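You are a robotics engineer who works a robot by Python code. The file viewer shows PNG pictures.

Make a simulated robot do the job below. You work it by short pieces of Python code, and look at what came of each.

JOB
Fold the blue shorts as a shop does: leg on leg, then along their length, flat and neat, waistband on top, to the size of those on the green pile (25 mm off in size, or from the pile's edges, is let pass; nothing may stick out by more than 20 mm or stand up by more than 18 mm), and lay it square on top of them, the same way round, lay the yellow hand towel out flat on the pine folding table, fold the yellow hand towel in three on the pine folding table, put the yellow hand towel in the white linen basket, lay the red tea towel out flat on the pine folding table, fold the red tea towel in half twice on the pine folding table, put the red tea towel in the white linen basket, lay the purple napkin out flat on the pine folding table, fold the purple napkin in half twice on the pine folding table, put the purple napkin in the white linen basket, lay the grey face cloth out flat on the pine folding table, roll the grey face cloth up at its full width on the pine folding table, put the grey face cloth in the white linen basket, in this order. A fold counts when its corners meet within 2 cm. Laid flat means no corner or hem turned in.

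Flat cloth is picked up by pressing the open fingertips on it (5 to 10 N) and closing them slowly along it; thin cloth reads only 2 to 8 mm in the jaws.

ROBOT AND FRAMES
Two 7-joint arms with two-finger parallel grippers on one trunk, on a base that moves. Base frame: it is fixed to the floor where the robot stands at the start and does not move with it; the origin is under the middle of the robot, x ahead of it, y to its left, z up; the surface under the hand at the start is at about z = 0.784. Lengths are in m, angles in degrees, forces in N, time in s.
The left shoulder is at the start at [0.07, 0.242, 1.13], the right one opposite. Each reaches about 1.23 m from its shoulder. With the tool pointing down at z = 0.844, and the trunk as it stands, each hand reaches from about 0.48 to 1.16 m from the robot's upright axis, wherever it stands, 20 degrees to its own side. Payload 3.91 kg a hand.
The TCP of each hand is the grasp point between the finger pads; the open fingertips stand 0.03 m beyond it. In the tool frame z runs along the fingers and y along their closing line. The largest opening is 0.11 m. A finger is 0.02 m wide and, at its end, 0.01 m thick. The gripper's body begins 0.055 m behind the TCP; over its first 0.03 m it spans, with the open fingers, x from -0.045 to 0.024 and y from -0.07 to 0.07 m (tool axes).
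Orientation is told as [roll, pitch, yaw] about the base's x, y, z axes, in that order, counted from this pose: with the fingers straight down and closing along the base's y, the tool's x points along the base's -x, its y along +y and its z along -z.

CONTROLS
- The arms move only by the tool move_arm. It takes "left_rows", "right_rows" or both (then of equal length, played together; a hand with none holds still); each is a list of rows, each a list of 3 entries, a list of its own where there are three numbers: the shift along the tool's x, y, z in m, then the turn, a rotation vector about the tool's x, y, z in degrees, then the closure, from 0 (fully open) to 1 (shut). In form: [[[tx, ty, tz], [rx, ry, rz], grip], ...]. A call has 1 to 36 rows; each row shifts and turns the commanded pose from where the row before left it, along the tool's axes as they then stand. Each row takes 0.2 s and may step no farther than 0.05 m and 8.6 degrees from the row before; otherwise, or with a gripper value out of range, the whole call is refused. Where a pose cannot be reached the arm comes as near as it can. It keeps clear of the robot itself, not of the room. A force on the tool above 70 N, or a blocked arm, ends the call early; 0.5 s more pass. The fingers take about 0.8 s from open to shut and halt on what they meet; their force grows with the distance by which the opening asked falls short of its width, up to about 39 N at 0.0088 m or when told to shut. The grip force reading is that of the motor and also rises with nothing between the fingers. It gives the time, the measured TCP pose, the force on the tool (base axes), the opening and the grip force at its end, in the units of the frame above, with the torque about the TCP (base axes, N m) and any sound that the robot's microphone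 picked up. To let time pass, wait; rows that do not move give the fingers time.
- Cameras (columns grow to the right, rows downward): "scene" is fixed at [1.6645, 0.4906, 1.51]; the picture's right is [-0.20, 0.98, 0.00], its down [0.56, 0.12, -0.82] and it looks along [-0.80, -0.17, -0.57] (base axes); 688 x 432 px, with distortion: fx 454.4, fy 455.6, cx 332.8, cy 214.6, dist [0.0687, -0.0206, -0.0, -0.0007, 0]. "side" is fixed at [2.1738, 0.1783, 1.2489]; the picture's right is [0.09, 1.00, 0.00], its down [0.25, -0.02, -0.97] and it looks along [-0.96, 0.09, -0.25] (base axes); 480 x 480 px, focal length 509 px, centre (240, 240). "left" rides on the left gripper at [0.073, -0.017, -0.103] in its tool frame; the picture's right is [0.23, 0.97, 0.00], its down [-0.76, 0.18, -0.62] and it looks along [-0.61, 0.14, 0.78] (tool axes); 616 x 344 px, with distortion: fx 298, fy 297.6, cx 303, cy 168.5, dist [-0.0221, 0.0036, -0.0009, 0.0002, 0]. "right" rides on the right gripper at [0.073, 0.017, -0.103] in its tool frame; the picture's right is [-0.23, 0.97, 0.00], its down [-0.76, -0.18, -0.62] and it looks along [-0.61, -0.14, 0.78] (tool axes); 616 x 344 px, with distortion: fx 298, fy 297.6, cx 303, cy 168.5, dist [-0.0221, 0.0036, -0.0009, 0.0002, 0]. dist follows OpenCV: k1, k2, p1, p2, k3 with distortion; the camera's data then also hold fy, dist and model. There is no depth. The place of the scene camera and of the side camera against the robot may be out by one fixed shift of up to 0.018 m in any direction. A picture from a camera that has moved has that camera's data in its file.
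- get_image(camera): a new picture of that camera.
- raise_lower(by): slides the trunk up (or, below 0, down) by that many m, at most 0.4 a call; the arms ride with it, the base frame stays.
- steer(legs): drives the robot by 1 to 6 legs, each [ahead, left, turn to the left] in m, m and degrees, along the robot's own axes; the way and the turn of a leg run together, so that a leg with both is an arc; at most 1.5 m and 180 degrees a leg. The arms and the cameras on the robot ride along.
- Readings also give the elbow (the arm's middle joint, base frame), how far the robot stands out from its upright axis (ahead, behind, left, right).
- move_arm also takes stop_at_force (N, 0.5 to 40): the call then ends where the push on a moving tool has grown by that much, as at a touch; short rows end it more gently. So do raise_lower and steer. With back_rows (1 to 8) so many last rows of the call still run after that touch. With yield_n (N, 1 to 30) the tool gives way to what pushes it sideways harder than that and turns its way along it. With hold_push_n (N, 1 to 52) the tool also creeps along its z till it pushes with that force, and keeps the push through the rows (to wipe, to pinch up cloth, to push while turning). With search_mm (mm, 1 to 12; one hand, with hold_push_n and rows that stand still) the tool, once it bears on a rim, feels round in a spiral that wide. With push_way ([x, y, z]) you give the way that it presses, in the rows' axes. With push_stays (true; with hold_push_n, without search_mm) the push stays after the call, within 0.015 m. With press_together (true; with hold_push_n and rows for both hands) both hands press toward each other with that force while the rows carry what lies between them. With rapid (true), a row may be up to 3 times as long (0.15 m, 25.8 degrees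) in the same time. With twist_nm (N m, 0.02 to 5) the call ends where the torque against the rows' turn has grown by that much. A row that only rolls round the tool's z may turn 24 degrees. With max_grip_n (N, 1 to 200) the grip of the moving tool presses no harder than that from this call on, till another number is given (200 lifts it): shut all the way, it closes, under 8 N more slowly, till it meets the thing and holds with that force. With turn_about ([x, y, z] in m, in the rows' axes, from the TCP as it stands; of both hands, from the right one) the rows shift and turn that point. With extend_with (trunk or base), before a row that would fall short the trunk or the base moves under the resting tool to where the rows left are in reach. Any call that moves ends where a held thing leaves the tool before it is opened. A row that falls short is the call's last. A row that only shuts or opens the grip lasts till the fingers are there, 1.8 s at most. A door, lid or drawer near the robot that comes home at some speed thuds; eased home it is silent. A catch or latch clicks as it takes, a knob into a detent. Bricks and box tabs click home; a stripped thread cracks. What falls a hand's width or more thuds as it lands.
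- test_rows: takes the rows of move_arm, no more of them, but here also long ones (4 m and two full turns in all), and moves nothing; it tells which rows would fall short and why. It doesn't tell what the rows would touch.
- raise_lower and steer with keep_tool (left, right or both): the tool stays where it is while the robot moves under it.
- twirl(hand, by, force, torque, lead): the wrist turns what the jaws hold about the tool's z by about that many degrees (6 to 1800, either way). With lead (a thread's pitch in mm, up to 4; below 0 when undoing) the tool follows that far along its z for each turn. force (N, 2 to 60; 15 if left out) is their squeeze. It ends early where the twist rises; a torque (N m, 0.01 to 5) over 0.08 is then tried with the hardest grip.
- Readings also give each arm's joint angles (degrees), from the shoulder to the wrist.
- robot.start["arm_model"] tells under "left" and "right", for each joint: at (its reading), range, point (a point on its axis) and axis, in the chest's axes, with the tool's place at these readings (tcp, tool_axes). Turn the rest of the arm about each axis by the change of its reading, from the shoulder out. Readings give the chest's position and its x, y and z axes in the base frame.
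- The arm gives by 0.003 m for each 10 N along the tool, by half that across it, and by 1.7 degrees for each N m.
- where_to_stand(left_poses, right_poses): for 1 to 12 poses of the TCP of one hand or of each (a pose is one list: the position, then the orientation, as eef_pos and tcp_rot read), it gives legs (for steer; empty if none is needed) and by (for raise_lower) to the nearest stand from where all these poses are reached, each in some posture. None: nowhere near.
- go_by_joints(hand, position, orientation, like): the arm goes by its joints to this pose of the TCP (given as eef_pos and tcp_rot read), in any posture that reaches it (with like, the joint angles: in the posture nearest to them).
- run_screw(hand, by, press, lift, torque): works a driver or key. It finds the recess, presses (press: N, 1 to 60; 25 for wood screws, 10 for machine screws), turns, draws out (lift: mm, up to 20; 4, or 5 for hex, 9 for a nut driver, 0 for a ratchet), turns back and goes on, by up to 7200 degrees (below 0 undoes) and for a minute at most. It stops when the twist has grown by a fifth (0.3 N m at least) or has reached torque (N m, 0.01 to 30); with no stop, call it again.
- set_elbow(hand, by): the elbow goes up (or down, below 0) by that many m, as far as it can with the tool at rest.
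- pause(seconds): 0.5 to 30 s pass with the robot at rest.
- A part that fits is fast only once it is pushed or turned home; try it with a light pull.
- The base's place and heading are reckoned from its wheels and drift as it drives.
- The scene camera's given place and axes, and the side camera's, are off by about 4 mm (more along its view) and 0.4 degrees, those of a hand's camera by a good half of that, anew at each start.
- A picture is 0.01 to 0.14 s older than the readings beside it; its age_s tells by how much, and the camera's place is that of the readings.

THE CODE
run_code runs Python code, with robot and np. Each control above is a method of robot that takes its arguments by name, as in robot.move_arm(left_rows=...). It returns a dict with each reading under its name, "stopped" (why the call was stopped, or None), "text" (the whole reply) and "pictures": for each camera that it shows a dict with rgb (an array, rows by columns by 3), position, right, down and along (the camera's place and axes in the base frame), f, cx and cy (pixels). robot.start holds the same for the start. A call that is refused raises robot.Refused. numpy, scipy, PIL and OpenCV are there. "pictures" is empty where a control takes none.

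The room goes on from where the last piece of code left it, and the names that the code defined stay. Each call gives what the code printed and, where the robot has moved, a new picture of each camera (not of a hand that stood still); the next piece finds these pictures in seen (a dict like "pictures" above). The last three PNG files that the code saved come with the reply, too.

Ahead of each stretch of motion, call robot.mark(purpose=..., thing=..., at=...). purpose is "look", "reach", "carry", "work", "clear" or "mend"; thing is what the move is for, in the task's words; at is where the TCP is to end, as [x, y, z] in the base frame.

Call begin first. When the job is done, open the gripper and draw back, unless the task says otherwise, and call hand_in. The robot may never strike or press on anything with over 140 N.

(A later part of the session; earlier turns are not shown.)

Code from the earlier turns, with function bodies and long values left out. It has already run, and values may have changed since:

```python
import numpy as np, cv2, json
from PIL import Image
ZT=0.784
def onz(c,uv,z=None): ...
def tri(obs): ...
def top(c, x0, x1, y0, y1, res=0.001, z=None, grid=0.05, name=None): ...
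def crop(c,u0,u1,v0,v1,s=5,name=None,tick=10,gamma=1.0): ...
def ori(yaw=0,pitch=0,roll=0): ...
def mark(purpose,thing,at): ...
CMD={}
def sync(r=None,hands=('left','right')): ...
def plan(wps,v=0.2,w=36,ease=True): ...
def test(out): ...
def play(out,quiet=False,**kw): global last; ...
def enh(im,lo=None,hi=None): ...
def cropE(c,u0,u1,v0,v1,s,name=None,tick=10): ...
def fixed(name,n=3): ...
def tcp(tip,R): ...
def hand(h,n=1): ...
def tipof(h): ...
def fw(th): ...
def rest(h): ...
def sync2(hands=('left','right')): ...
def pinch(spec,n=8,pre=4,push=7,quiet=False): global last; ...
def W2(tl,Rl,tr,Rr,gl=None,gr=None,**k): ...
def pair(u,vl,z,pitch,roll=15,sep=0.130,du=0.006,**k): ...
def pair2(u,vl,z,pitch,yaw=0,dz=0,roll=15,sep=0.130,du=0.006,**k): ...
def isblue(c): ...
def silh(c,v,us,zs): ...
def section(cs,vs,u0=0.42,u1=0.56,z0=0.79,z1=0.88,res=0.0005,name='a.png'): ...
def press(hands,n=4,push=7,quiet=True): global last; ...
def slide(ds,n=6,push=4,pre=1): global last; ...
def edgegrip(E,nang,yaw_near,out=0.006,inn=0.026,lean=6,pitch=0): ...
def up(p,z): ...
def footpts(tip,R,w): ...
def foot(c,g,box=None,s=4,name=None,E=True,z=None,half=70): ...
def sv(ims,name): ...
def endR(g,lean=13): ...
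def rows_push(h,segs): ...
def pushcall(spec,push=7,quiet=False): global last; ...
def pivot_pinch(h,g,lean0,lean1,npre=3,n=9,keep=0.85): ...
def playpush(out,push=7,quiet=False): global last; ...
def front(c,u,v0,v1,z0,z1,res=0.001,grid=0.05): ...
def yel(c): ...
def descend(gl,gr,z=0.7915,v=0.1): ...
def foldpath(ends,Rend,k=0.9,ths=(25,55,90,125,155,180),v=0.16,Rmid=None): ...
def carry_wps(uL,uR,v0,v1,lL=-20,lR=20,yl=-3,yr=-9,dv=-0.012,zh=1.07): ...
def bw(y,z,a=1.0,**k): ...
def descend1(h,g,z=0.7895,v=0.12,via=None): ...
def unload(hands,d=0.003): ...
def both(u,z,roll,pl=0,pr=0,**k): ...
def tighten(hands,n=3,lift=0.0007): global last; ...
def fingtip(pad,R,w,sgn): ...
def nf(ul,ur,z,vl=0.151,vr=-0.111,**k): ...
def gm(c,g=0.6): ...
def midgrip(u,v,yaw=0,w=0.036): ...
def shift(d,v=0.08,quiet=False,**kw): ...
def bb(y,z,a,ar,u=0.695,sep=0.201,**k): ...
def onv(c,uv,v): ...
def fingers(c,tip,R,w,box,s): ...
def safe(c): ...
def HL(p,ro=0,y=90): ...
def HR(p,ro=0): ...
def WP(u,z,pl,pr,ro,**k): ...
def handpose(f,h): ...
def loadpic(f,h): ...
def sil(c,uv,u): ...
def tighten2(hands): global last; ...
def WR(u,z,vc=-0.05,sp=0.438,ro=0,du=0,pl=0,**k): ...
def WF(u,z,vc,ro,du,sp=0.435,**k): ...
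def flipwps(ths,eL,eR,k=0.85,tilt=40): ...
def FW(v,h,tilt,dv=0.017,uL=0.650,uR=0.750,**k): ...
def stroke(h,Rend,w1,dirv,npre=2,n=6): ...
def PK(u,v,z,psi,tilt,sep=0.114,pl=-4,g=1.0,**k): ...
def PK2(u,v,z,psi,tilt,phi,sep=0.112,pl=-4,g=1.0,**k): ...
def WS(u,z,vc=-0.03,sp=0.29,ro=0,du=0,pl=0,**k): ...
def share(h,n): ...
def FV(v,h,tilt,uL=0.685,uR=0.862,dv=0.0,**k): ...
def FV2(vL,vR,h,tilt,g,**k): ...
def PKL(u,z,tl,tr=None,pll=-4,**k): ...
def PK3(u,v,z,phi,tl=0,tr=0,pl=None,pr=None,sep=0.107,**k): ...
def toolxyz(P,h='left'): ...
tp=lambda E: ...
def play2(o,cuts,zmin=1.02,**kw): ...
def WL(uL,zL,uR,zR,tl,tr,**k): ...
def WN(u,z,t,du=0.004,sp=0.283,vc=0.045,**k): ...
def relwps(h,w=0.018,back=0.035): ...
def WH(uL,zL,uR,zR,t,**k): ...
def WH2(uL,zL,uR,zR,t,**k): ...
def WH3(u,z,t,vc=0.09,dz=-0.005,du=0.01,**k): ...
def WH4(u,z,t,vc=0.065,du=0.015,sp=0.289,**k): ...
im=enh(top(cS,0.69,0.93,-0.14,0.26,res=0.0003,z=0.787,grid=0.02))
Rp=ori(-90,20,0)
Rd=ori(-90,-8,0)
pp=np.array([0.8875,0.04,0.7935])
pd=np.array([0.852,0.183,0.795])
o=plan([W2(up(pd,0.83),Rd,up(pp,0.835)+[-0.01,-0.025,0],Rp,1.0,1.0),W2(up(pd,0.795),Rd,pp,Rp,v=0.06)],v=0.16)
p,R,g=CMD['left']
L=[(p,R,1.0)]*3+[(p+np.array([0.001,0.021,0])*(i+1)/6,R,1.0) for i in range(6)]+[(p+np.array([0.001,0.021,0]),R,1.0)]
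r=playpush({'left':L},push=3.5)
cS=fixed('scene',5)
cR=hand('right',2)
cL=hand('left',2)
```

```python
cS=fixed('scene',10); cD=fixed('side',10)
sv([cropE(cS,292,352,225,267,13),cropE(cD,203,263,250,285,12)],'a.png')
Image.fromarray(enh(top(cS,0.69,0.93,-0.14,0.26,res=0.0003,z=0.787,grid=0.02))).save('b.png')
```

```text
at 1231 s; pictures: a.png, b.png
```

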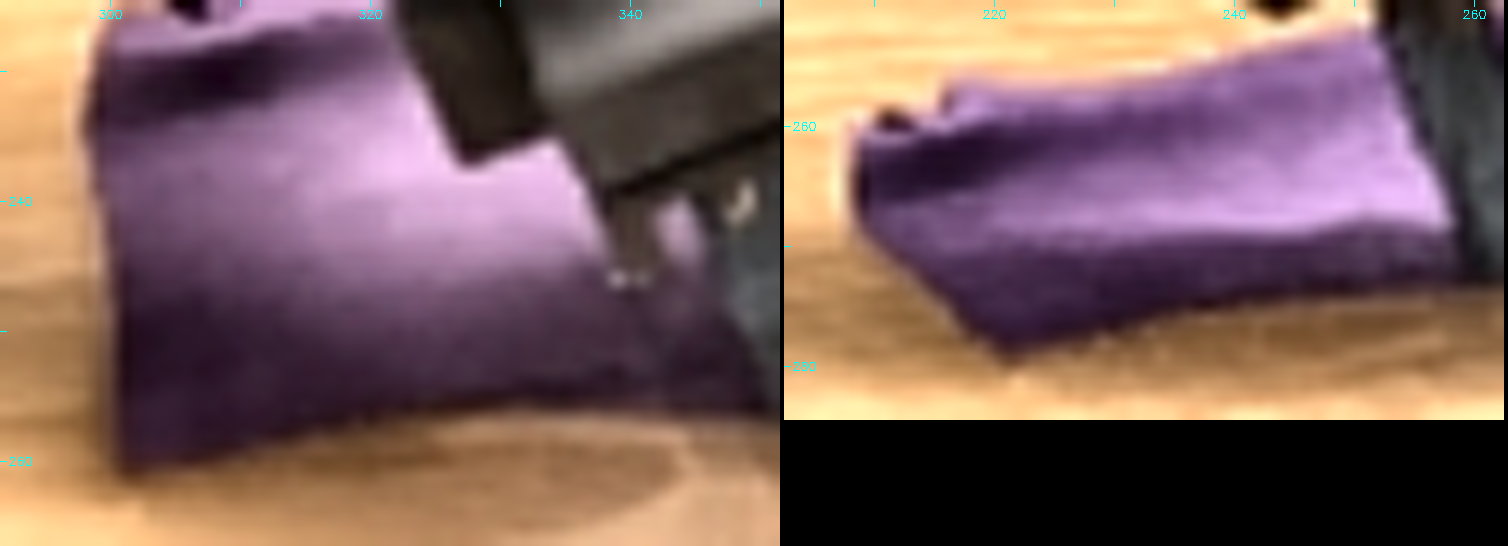

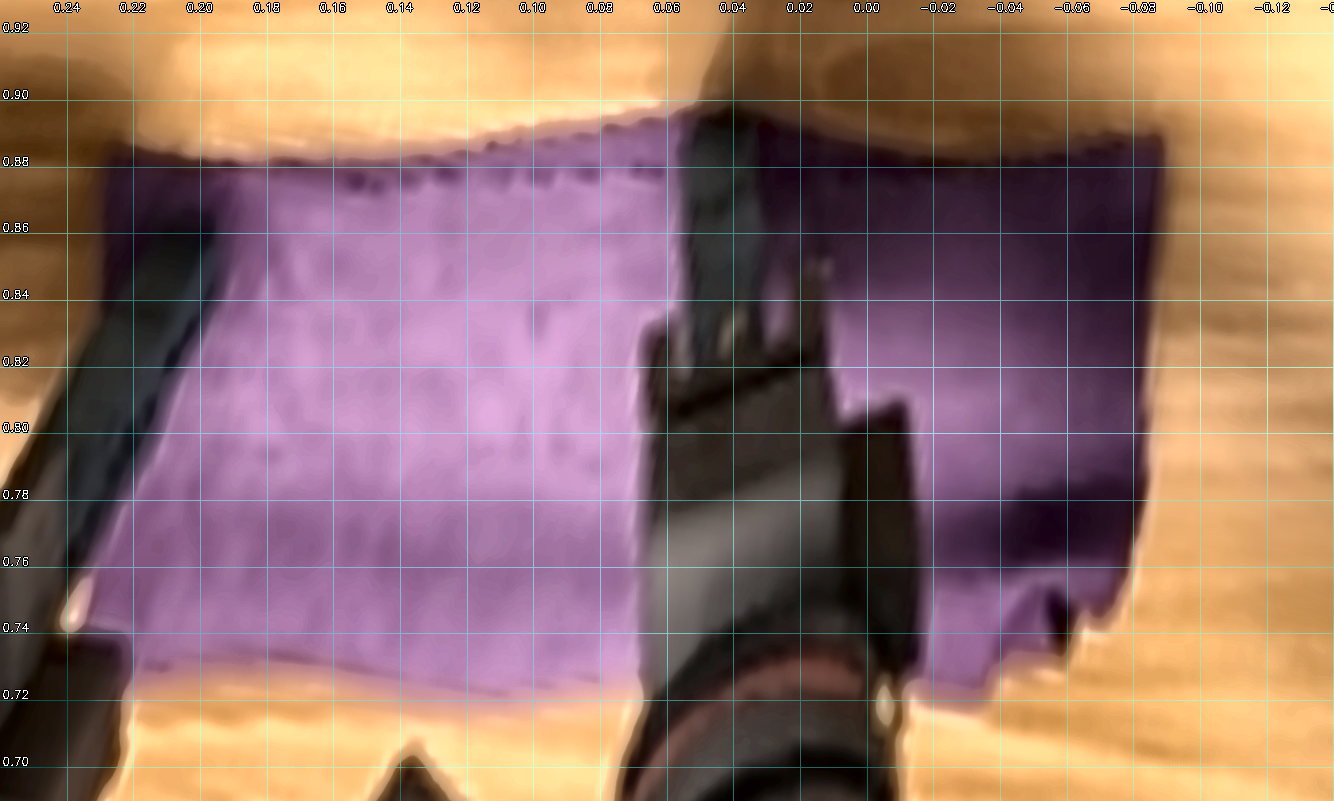

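```python
p,R,g=CMD['left']
L=[(p+np.array([-0.001,0.0065,0])*(i+1)/3,R,1.0) for i in range(3)]+[(p+np.array([-0.001,0.0065,0]),R,1.0)]
r=playpush({'left':L},push=3.5,quiet=True)
sync2(['right']); t0=tipof('right'); Rh=ori(-90,4,0)
mark('mend','purple napkin top layer',tcp([0.80,-0.06,0.80],Rh))
o=plan([{'right':(tcp(t0+[0,-0.004,0.018],Rp),Rp,1.0),'v':0.06},{'right':(tcp([0.84,-0.04,0.818],ori(-90,10,0)),ori(-90,10,0),1.0)},{'right':(tcp([0.812,-0.058,0.803],Rh),Rh,1.0)}],v=0.1)
print(test(o)); r=play(o)
cS=fixed('scene',5); cR=hand('right',3); cL=hand('left',2); cD=fixed('side',3)
sv([cropE(cL,200,420,0,170,3),cropE(cR,150,500,0,230,3)],'b.png'); sv([cropE(cS,285,365,205,270,10),cropE(cD,198,268,245,288,10)],'a.png')
```

```text
left tip [0.8533 0.2084 0.7875]
every row is in reach
t 1234.7 stopped: None
L [0.8533 0.2128 0.8172] ypr [-90.3  -8.2   0. ] F [0.1 0.1 2.7] w 0.0002 g 0.1 q [59, 40, -73, 76, 75, -77, -57] elb [0.43 0.49 1.09]
R [ 0.8105 -0.0577  0.8293] ypr [-90.1   4.2  -0.1] F [0.7 0.1 0.3] w 0.0 g 24.3 q [84, 18, -115, 79, -88, 59, -29] elb [ 0.58 -0.45  1.24]
chest [-0.02  -0.076  1.313]
  > right joints allow a turn about the tool's z of: [200.0, -140.0]
  > stops so far: 2
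  ! off right [-0.0015  0.0024 -0.0036] 0.2
at 1235 s; pictures: scene, right, left, side, b.png, a.png
```

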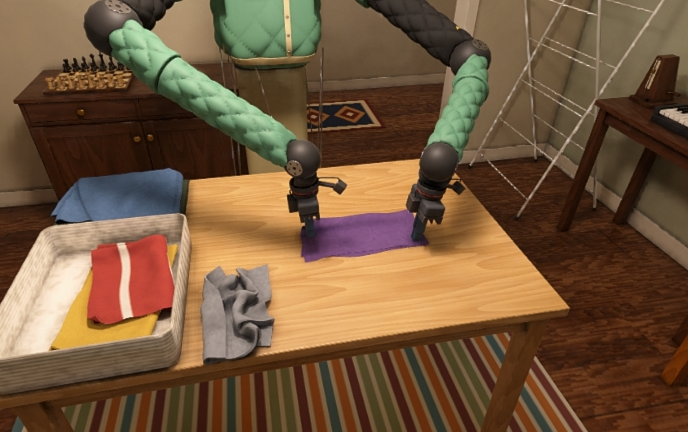

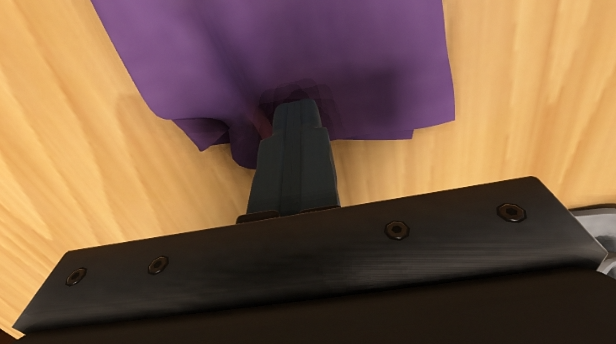

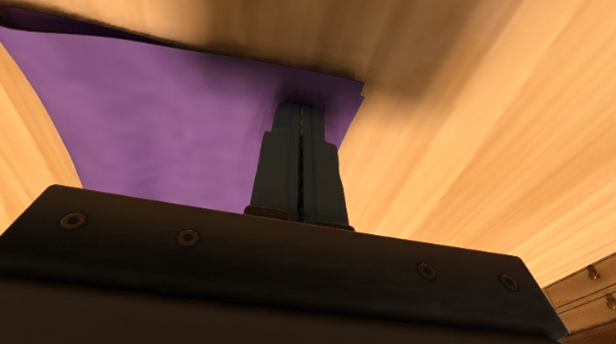

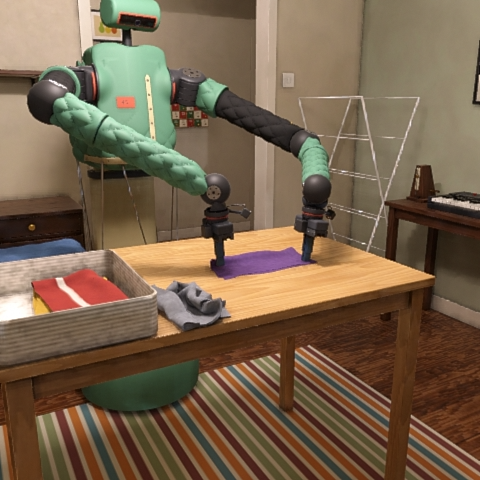

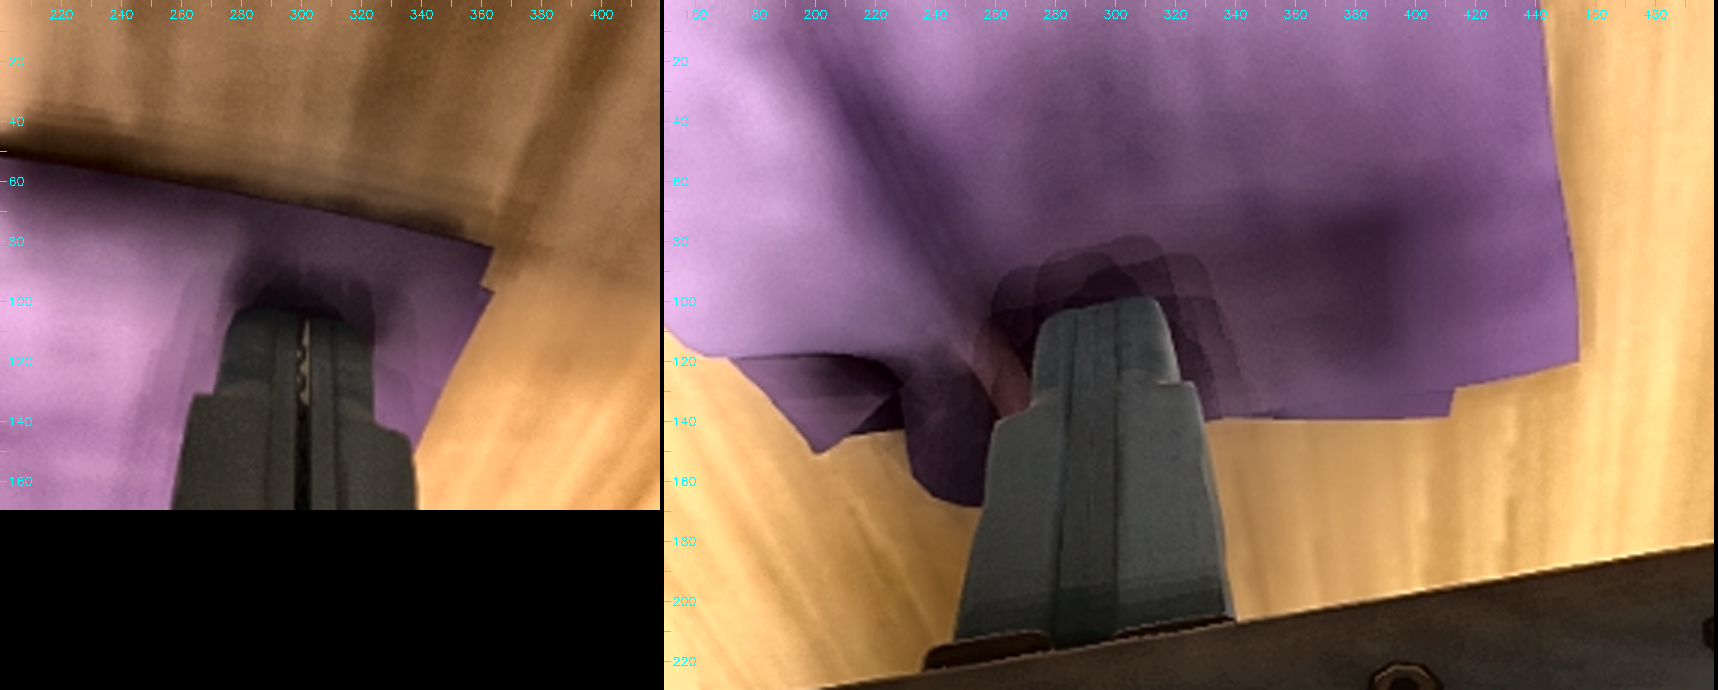

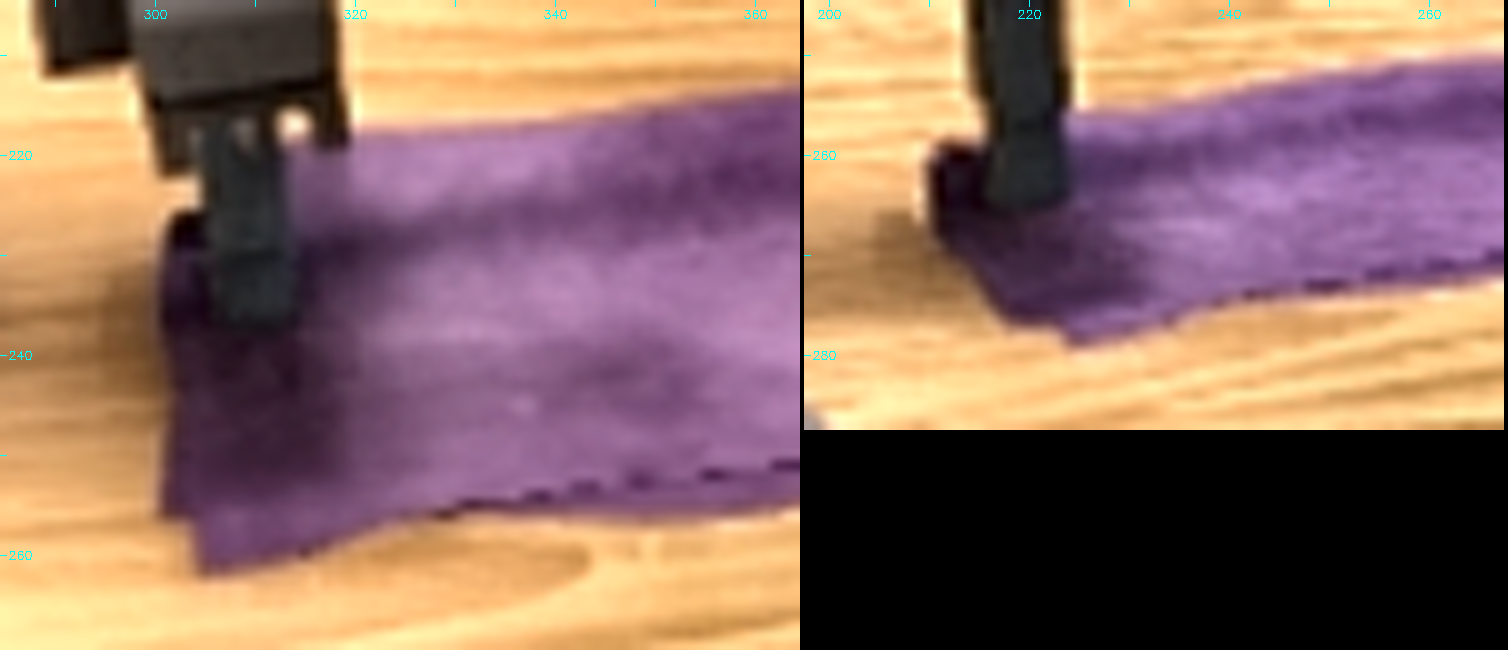

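```python
print(onz(cR,[(412,138)],0.786).round(4),onz(cR,[(455,120)],0.787).round(4))
sync2(['right'])
o=plan([{'right':(tcp([0.803,-0.062,0.7925],Rh),Rh,1.0)},{'right':(tcp([0.778,-0.064,0.7925],Rh),Rh,1.0)}],v=0.03)
r=play(o)
cS=fixed('scene',3); cR=hand('right',3); cD=fixed('side',3)
sv([cropE(cR,150,560,0,230,3)],'b.png'); sv([cropE(cS,285,365,205,270,10),cropE(cD,198,268,245,288,10)],'a.png')
```

```text
[ 0.87   -0.0874  0.786 ] [ 0.8932 -0.0804  0.787 ]
t 1236.5 stopped: None
L [0.8533 0.2128 0.8172] ypr [-90.3  -8.2   0. ] F [ 0.1 -0.1  2.7] w 0.0002 g 0.0 q [59, 40, -73, 76, 75, -77, -58] elb [0.43 0.49 1.09]
R [ 0.7779 -0.0676  0.8238] ypr [-90.1   4.2   0. ] F [ 0.7 -0.1 -0.3] w 0.0 g 24.2 q [85, 20, -116, 84, -90, 58, -25] elb [ 0.57 -0.47  1.25]
chest [-0.02  -0.076  1.313]
  > right joints allow a turn about the tool's z of: [190.0, -140.0]
  > stops so far: 2
at 1237 s; pictures: scene, right, side, b.png, a.png
```

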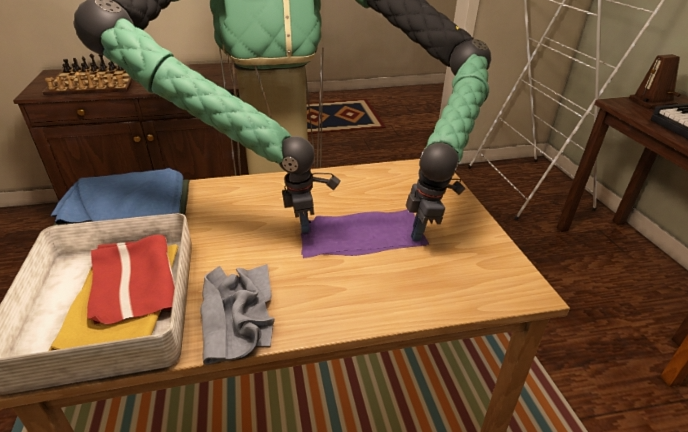

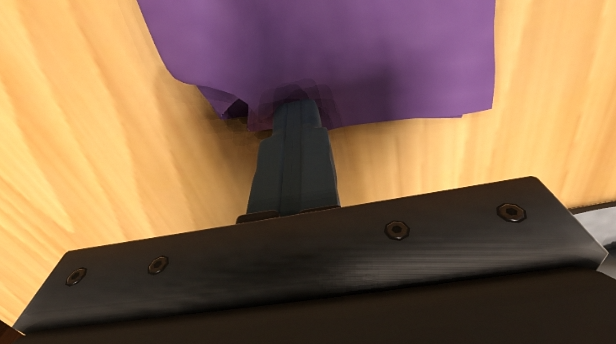

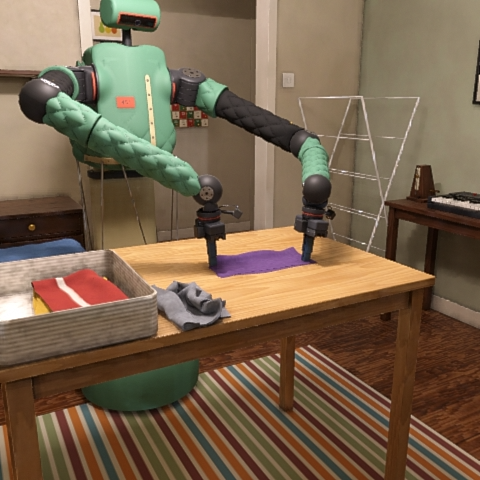

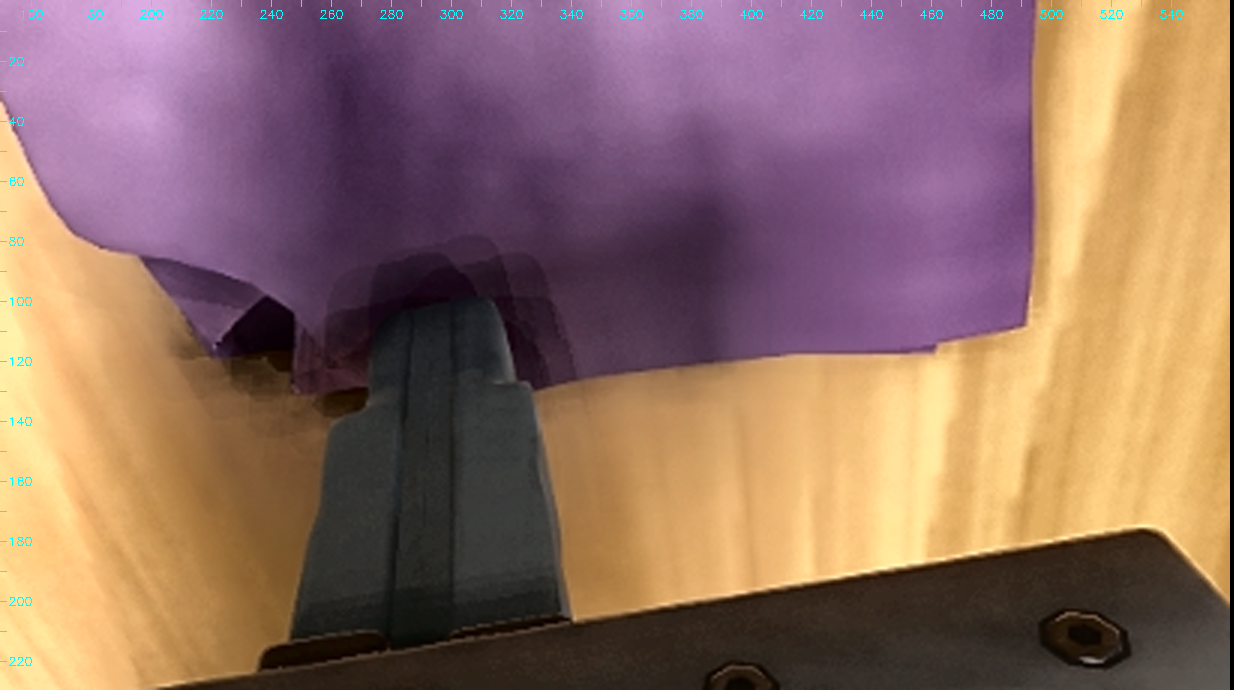

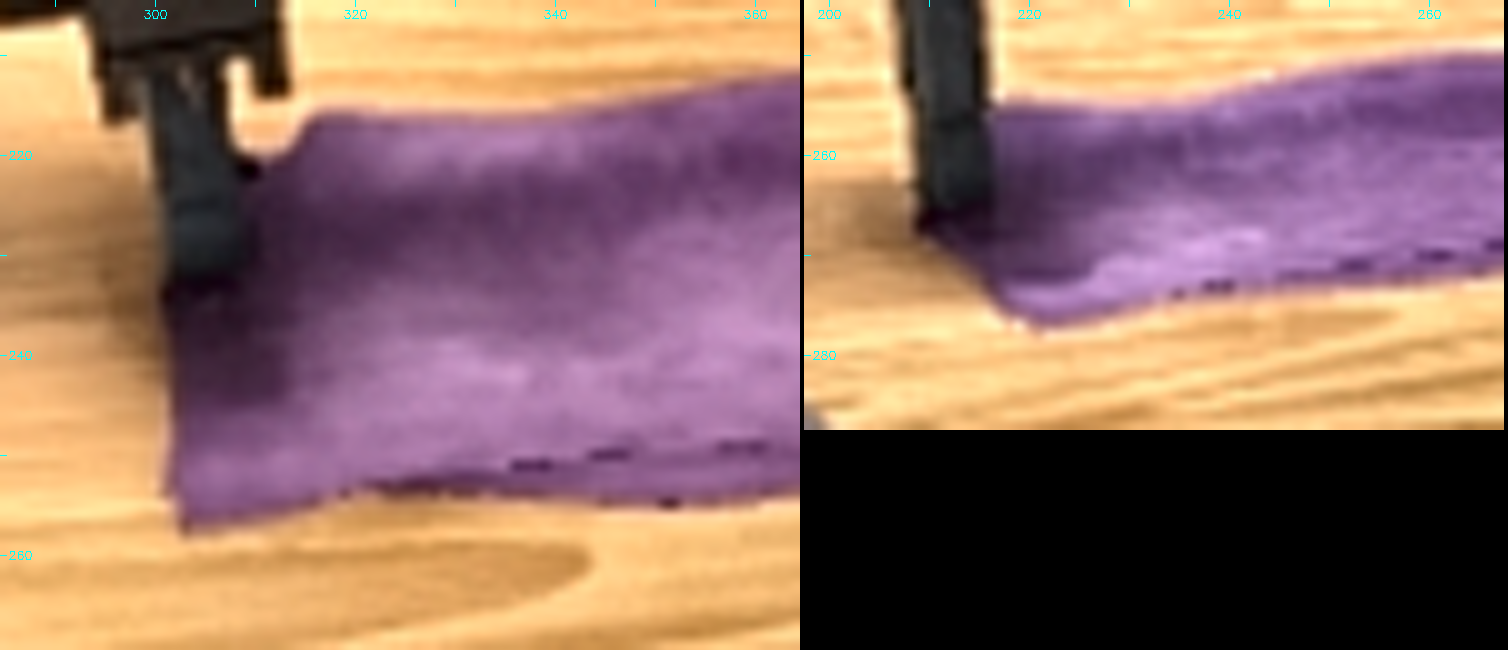

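```python
print(onz(cR,[(461,116)],0.786).round(4),onz(cR,[(492,108)],0.787).round(4))
o=plan([{'right':(tcp([0.765,-0.065,0.7935],Rh),Rh,1.0),'n':3}],v=0.02)
r=play(o)
cS=fixed('scene',3); cR=hand('right',3); cD=fixed('side',3)
sv([cropE(cR,150,560,0,230,3)],'b.png'); sv([cropE(cS,285,365,205,270,10),cropE(cD,198,268,245,288,10)],'a.png')
```

```text
[ 0.8611 -0.0861  0.786 ] [ 0.8761 -0.0844  0.787 ]
t 1237.8 stopped: None
L [0.8533 0.2129 0.8172] ypr [-90.3  -8.2   0. ] F [ 1.1 -0.3  3.4] w 0.0002 g 0.0 q [59, 40, -73, 76, 75, -77, -58] elb [0.43 0.49 1.09]
R [ 0.7641 -0.0686  0.8234] ypr [-90.1   4.2  -0.1] F [0.2 1.1 0.6] w 0.0 g 23.7 q [85, 20, -117, 86, -91, 58, -23] elb [ 0.57 -0.47  1.25]
chest [-0.02  -0.076  1.313]
  > right joints allow a turn about the tool's z of: [190.0, -150.0]
  > stops so far: 2
at 1238 s; pictures: scene, right, side, b.png, a.png
```

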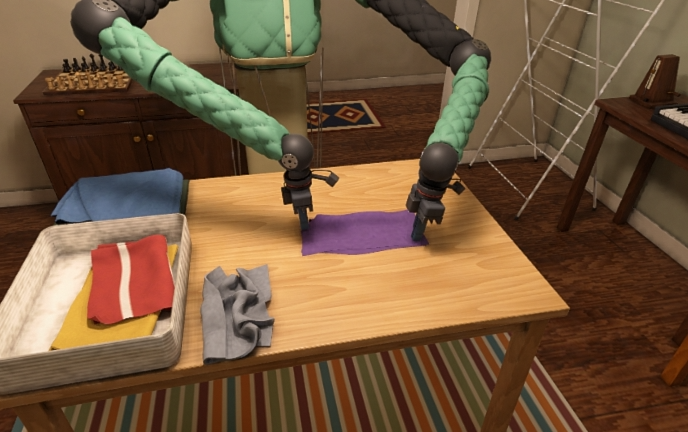

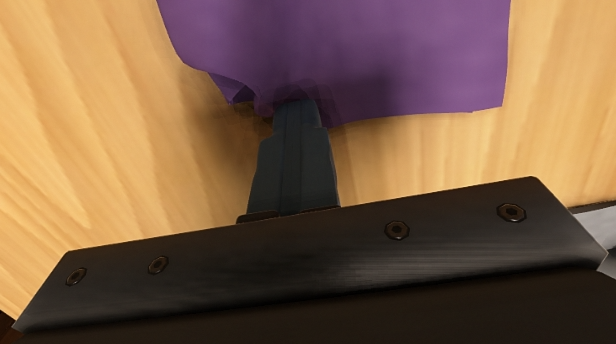

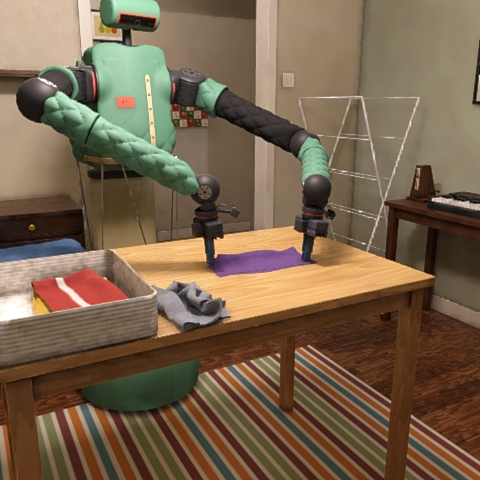

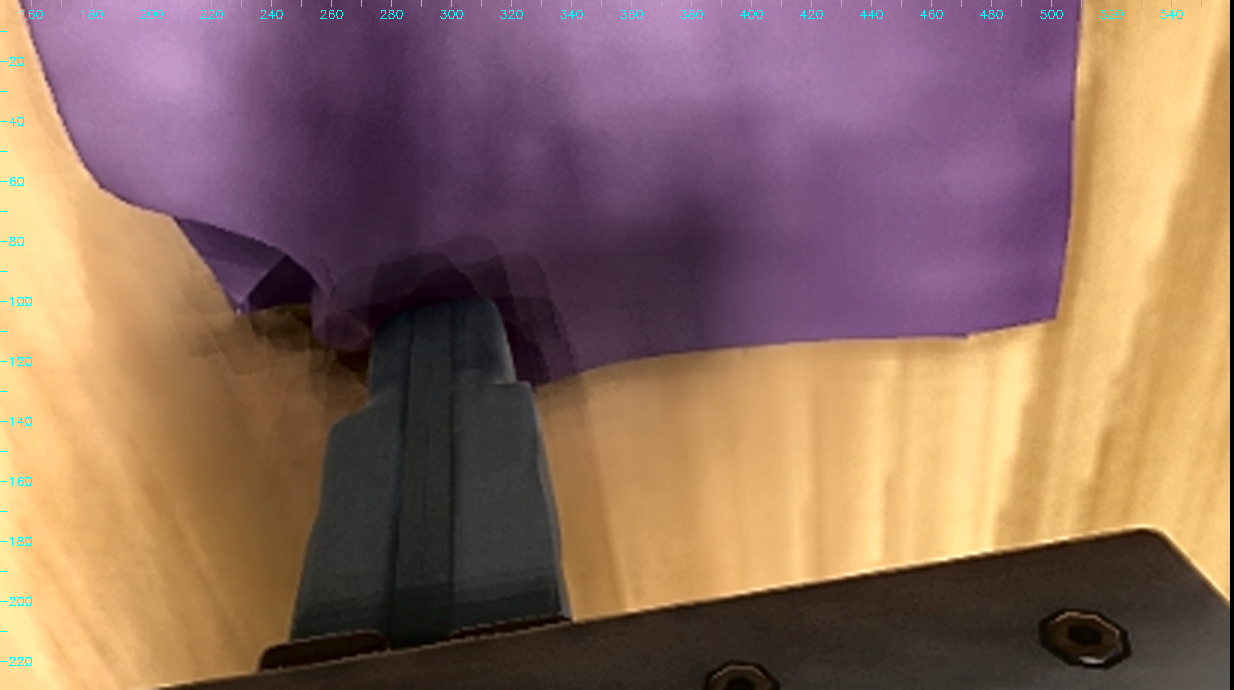

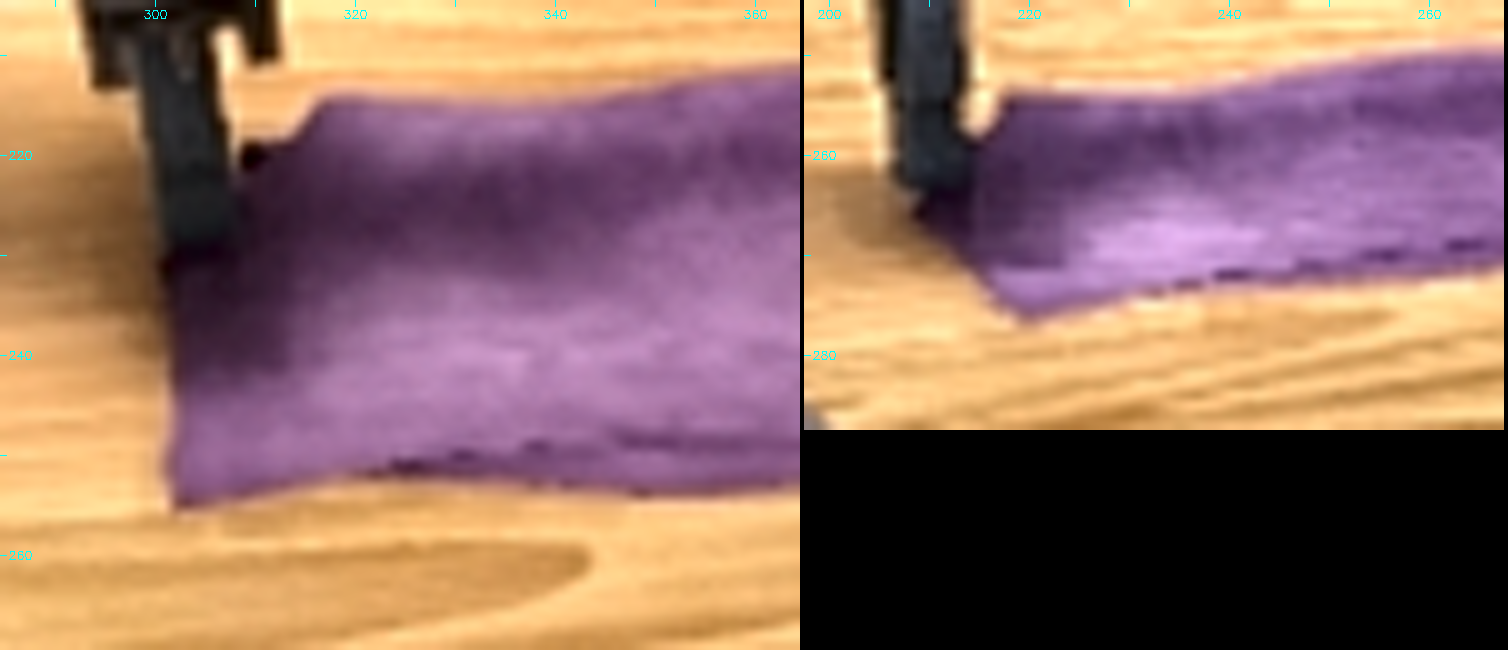

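```python
print(onz(cR,[(472,112)],0.786).round(4),onz(cR,[(501.5,105.5)],0.787).round(4))
mark('clear','purple napkin',tcp([0.80,-0.06,0.83],Rh))
o=plan([{'right':(tcp([0.762,-0.068,0.812],Rh),Rh,1.0),'v':0.05},{'right':(tcp([0.80,-0.066,0.828],Rh),Rh,1.0)}],v=0.08)
r=play(o)
cS=fixed('scene',5); cR=hand('right',3); cD=fixed('side',3)
sv([cropE(cR,150,560,0,230,3)],'b.png'); sv([cropE(cS,285,365,205,270,10),cropE(cD,198,268,245,288,10)],'a.png')
```

```text
[ 0.8536 -0.086   0.786 ] [ 0.8677 -0.085   0.787 ]
t 1239.4 stopped: None
L [0.8534 0.2128 0.8172] ypr [-90.3  -8.2   0. ] F [-0.2  0.5  3.3] w 0.0002 g 0.0 q [59, 40, -73, 76, 75, -77, -57] elb [0.43 0.49 1.09]
R [ 0.799  -0.0715  0.8584] ypr [-90.1   4.2  -0.2] F [-0.2  0.4 -0.3] w 0.0 g 24.3 q [86, 20, -114, 83, -88, 60, -27] elb [ 0.57 -0.47  1.26]
chest [-0.02  -0.076  1.313]
  > right joints allow a turn about the tool's z of: [200.0, -140.0]
  > stops so far: 2
  ! off right [-0.001  -0.0034  0.0005] 0.3
at 1239 s; pictures: scene, right, side, b.png, a.png
```

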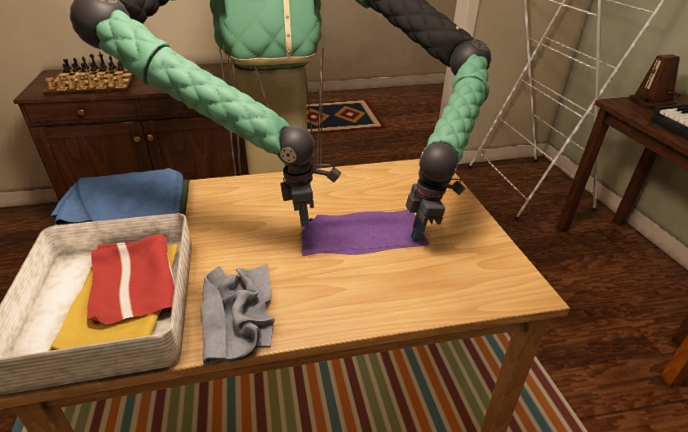

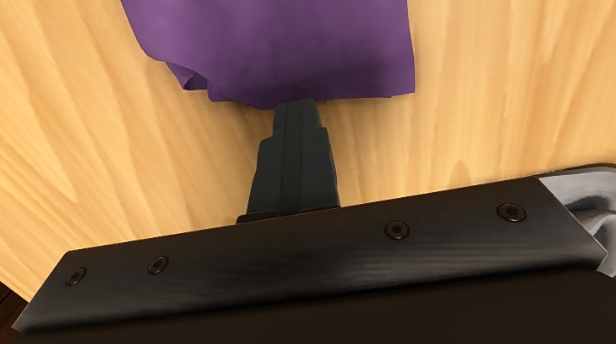

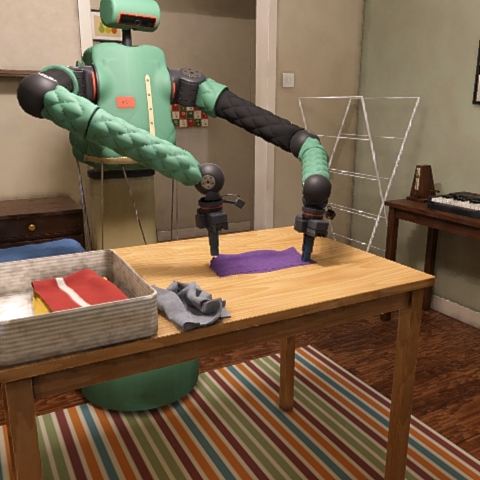

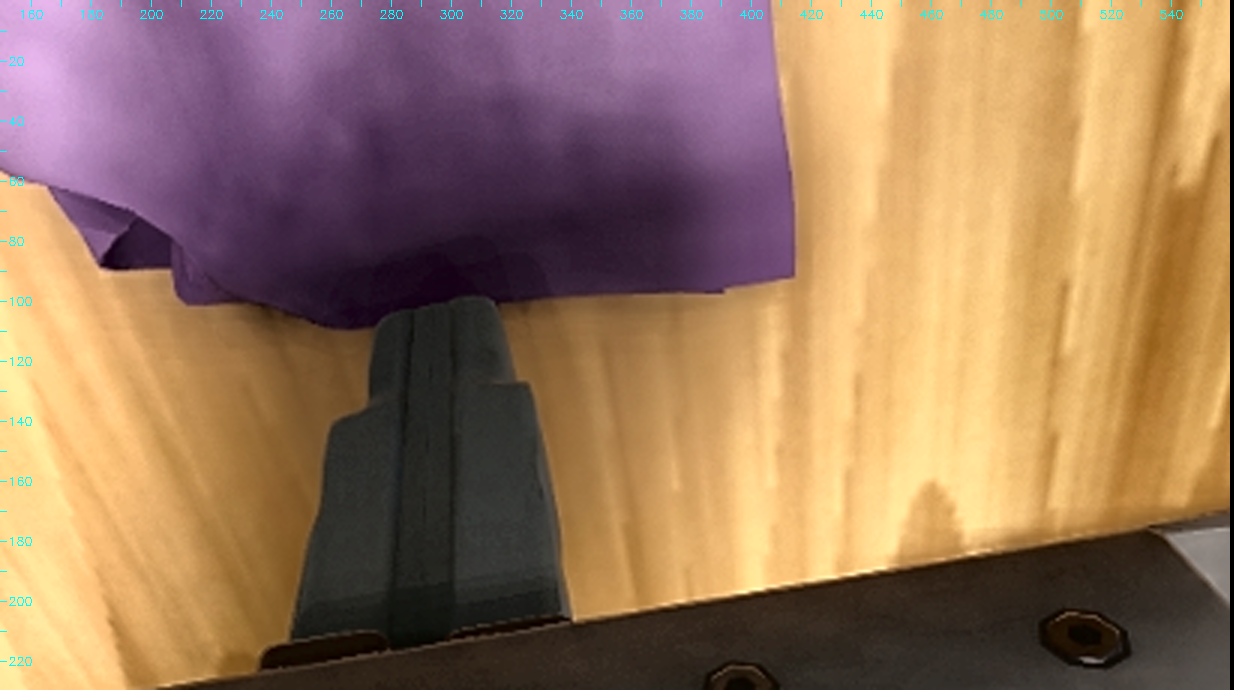

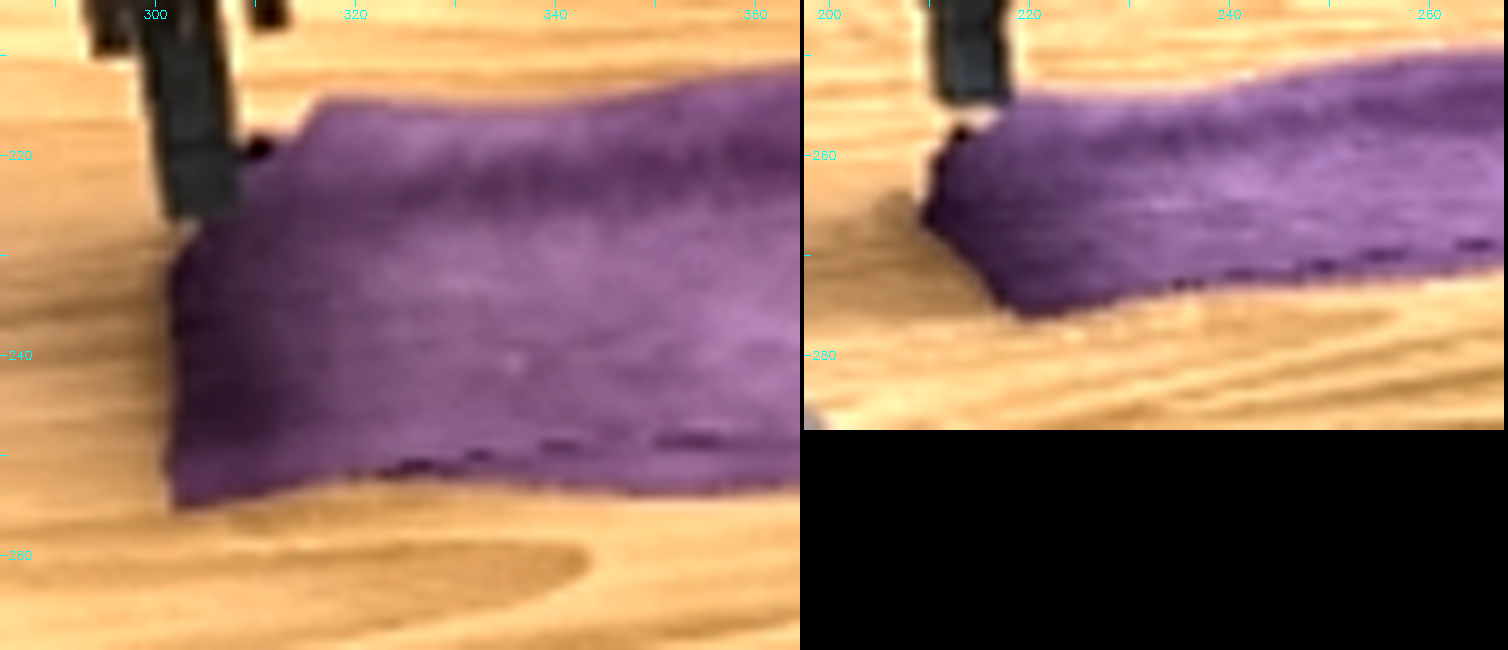

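```python
print('edge',onz(cS,[(443,157),(469,188.5),(500,226.5),(569,311)],ZT).round(3))
print('rack feet',onz(cS,[(470,166),(517,217),(596,209),(535,161),(563,229)],0.0).round(2))
print('piano',tri([(cS,(597,101)),(cD,(386,203))]))
print('rack top',tri([(cS,(517,217)),(cD,(352,330))])[0].round(2), onz(cD,[(299,97),(420,98)],1.0).round(2))
Image.fromarray(top(cS,0.45,0.95,0.30,0.55,res=0.0005,z=ZT,grid=0.02)).save('a.png')
print(onz(cR,[(391,97)],0.786).round(4),onz(cR,[(414.5,92)],0.787).round(4))
```

```text
edge [[0.442 0.446 0.784]
 [0.646 0.448 0.784]
 [0.84  0.448 0.784]
 [1.141 0.446 0.784]]
rack feet [[-0.8   1.24  0.  ]
 [-0.19  1.25  0.  ]
 [-0.18  1.73  0.  ]
 [-0.78  1.7   0.  ]
 [-0.04  1.43  0.  ]]
piano (array([-0.09798802,  1.41570698,  0.70033829]), [[-0.1, 0.0], [0.1, 0.0]])
rack top [-0.42  1.46 -0.21] [[ 15.54  -9.55   1.  ]
 [ 15.14 -14.14   1.  ]]
[ 0.8543 -0.0856  0.786 ] [ 0.8684 -0.0851  0.787 ]
at 1239 s; pictures: a.png
```

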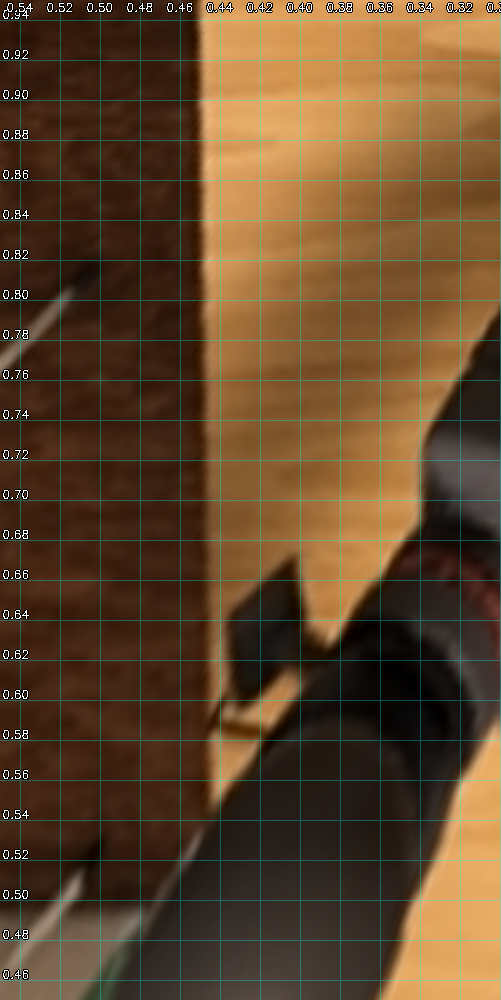

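```python
sync2(); tl=tipof('left'); Rv=ori(-90,0,0)
mark('reach','purple napkin',tcp([0.825,-0.062,0.788],Rv))
o=plan([W2(tl+[0,0,0.012],Rd,[0.812,-0.064,0.812],Rv,1.0,1.0,v=0.05),W2([0.835,0.177,0.80],Rv,[0.822,-0.062,0.80],Rv),W2([0.83,0.170,0.791],Rv,[0.825,-0.062,0.791],Rv,v=0.03)],v=0.08)
play(o,True); press(['left','right'],3,4.5)
D=np.array([-0.11,0.258,0]); n=16; wt=np.ones(n); wt[[0,-1]]=0.35; wt[[1,-2]]=0.7; s=np.cumsum(wt)/wt.sum()
out={h:[(CMD[h][0]+D*x,CMD[h][1],1.0) for x in s] for h in('left','right')}
t=test(out); print(t)
mark('work','purple napkin',CMD['left'][0]+D)
if t.startswith('every'):
    r=playpush(out,push=4.5)
    cS=fixed('scene',4); cR=hand('right',2); cL=hand('left',2)
    sv([enh(top(cS,0.58,0.82,0.13,0.53,res=0.0004,z=0.787,grid=0.02))],'a.png'); sv([cropE(cL,100,460,0,170,2),cropE(cR,120,480,0,170,2)],'b.png')
```

```text
! off left [ 0.0011 -0.0002 -0.0043] 0.2
[('left', array([0.8309, 0.1689, 0.7853]), array([-0.5, -1.1,  5.7])), ('right', array([ 0.8254, -0.0608,  0.788 ]), array([ 0.3,  0.1, -0.6]))]
every row is in reach
t 1246.8 stopped: None
L [0.7207 0.4272 0.8162] ypr [-90.   0.   0.] F [-0.6 -0.1  4.8] w 0.0002 g 0.0 q [52, 61, -72, 91, 72, -76, -61] elb [0.29 0.62 1.14]
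R [0.7161 0.1971 0.8168] ypr [-90.1   0.    0.1] F [-0.1 -0.6  4.9] w 0.0 g 24.0 q [81, -5, -114, 70, -90, 65, -13] elb [ 0.58 -0.24  1.21]
chest [-0.023 -0.073  1.311]
  > left joints allow a turn about the tool's z of: [110.0, -240.0]
  > right joints allow a turn about the tool's z of: [180.0, -160.0]
  > stops so far: 2
left tip [0.7207 0.4272 0.7862]
right tip [0.7161 0.1971 0.7868]
at 1248 s; pictures: scene, right, left, side, a.png, b.png
```

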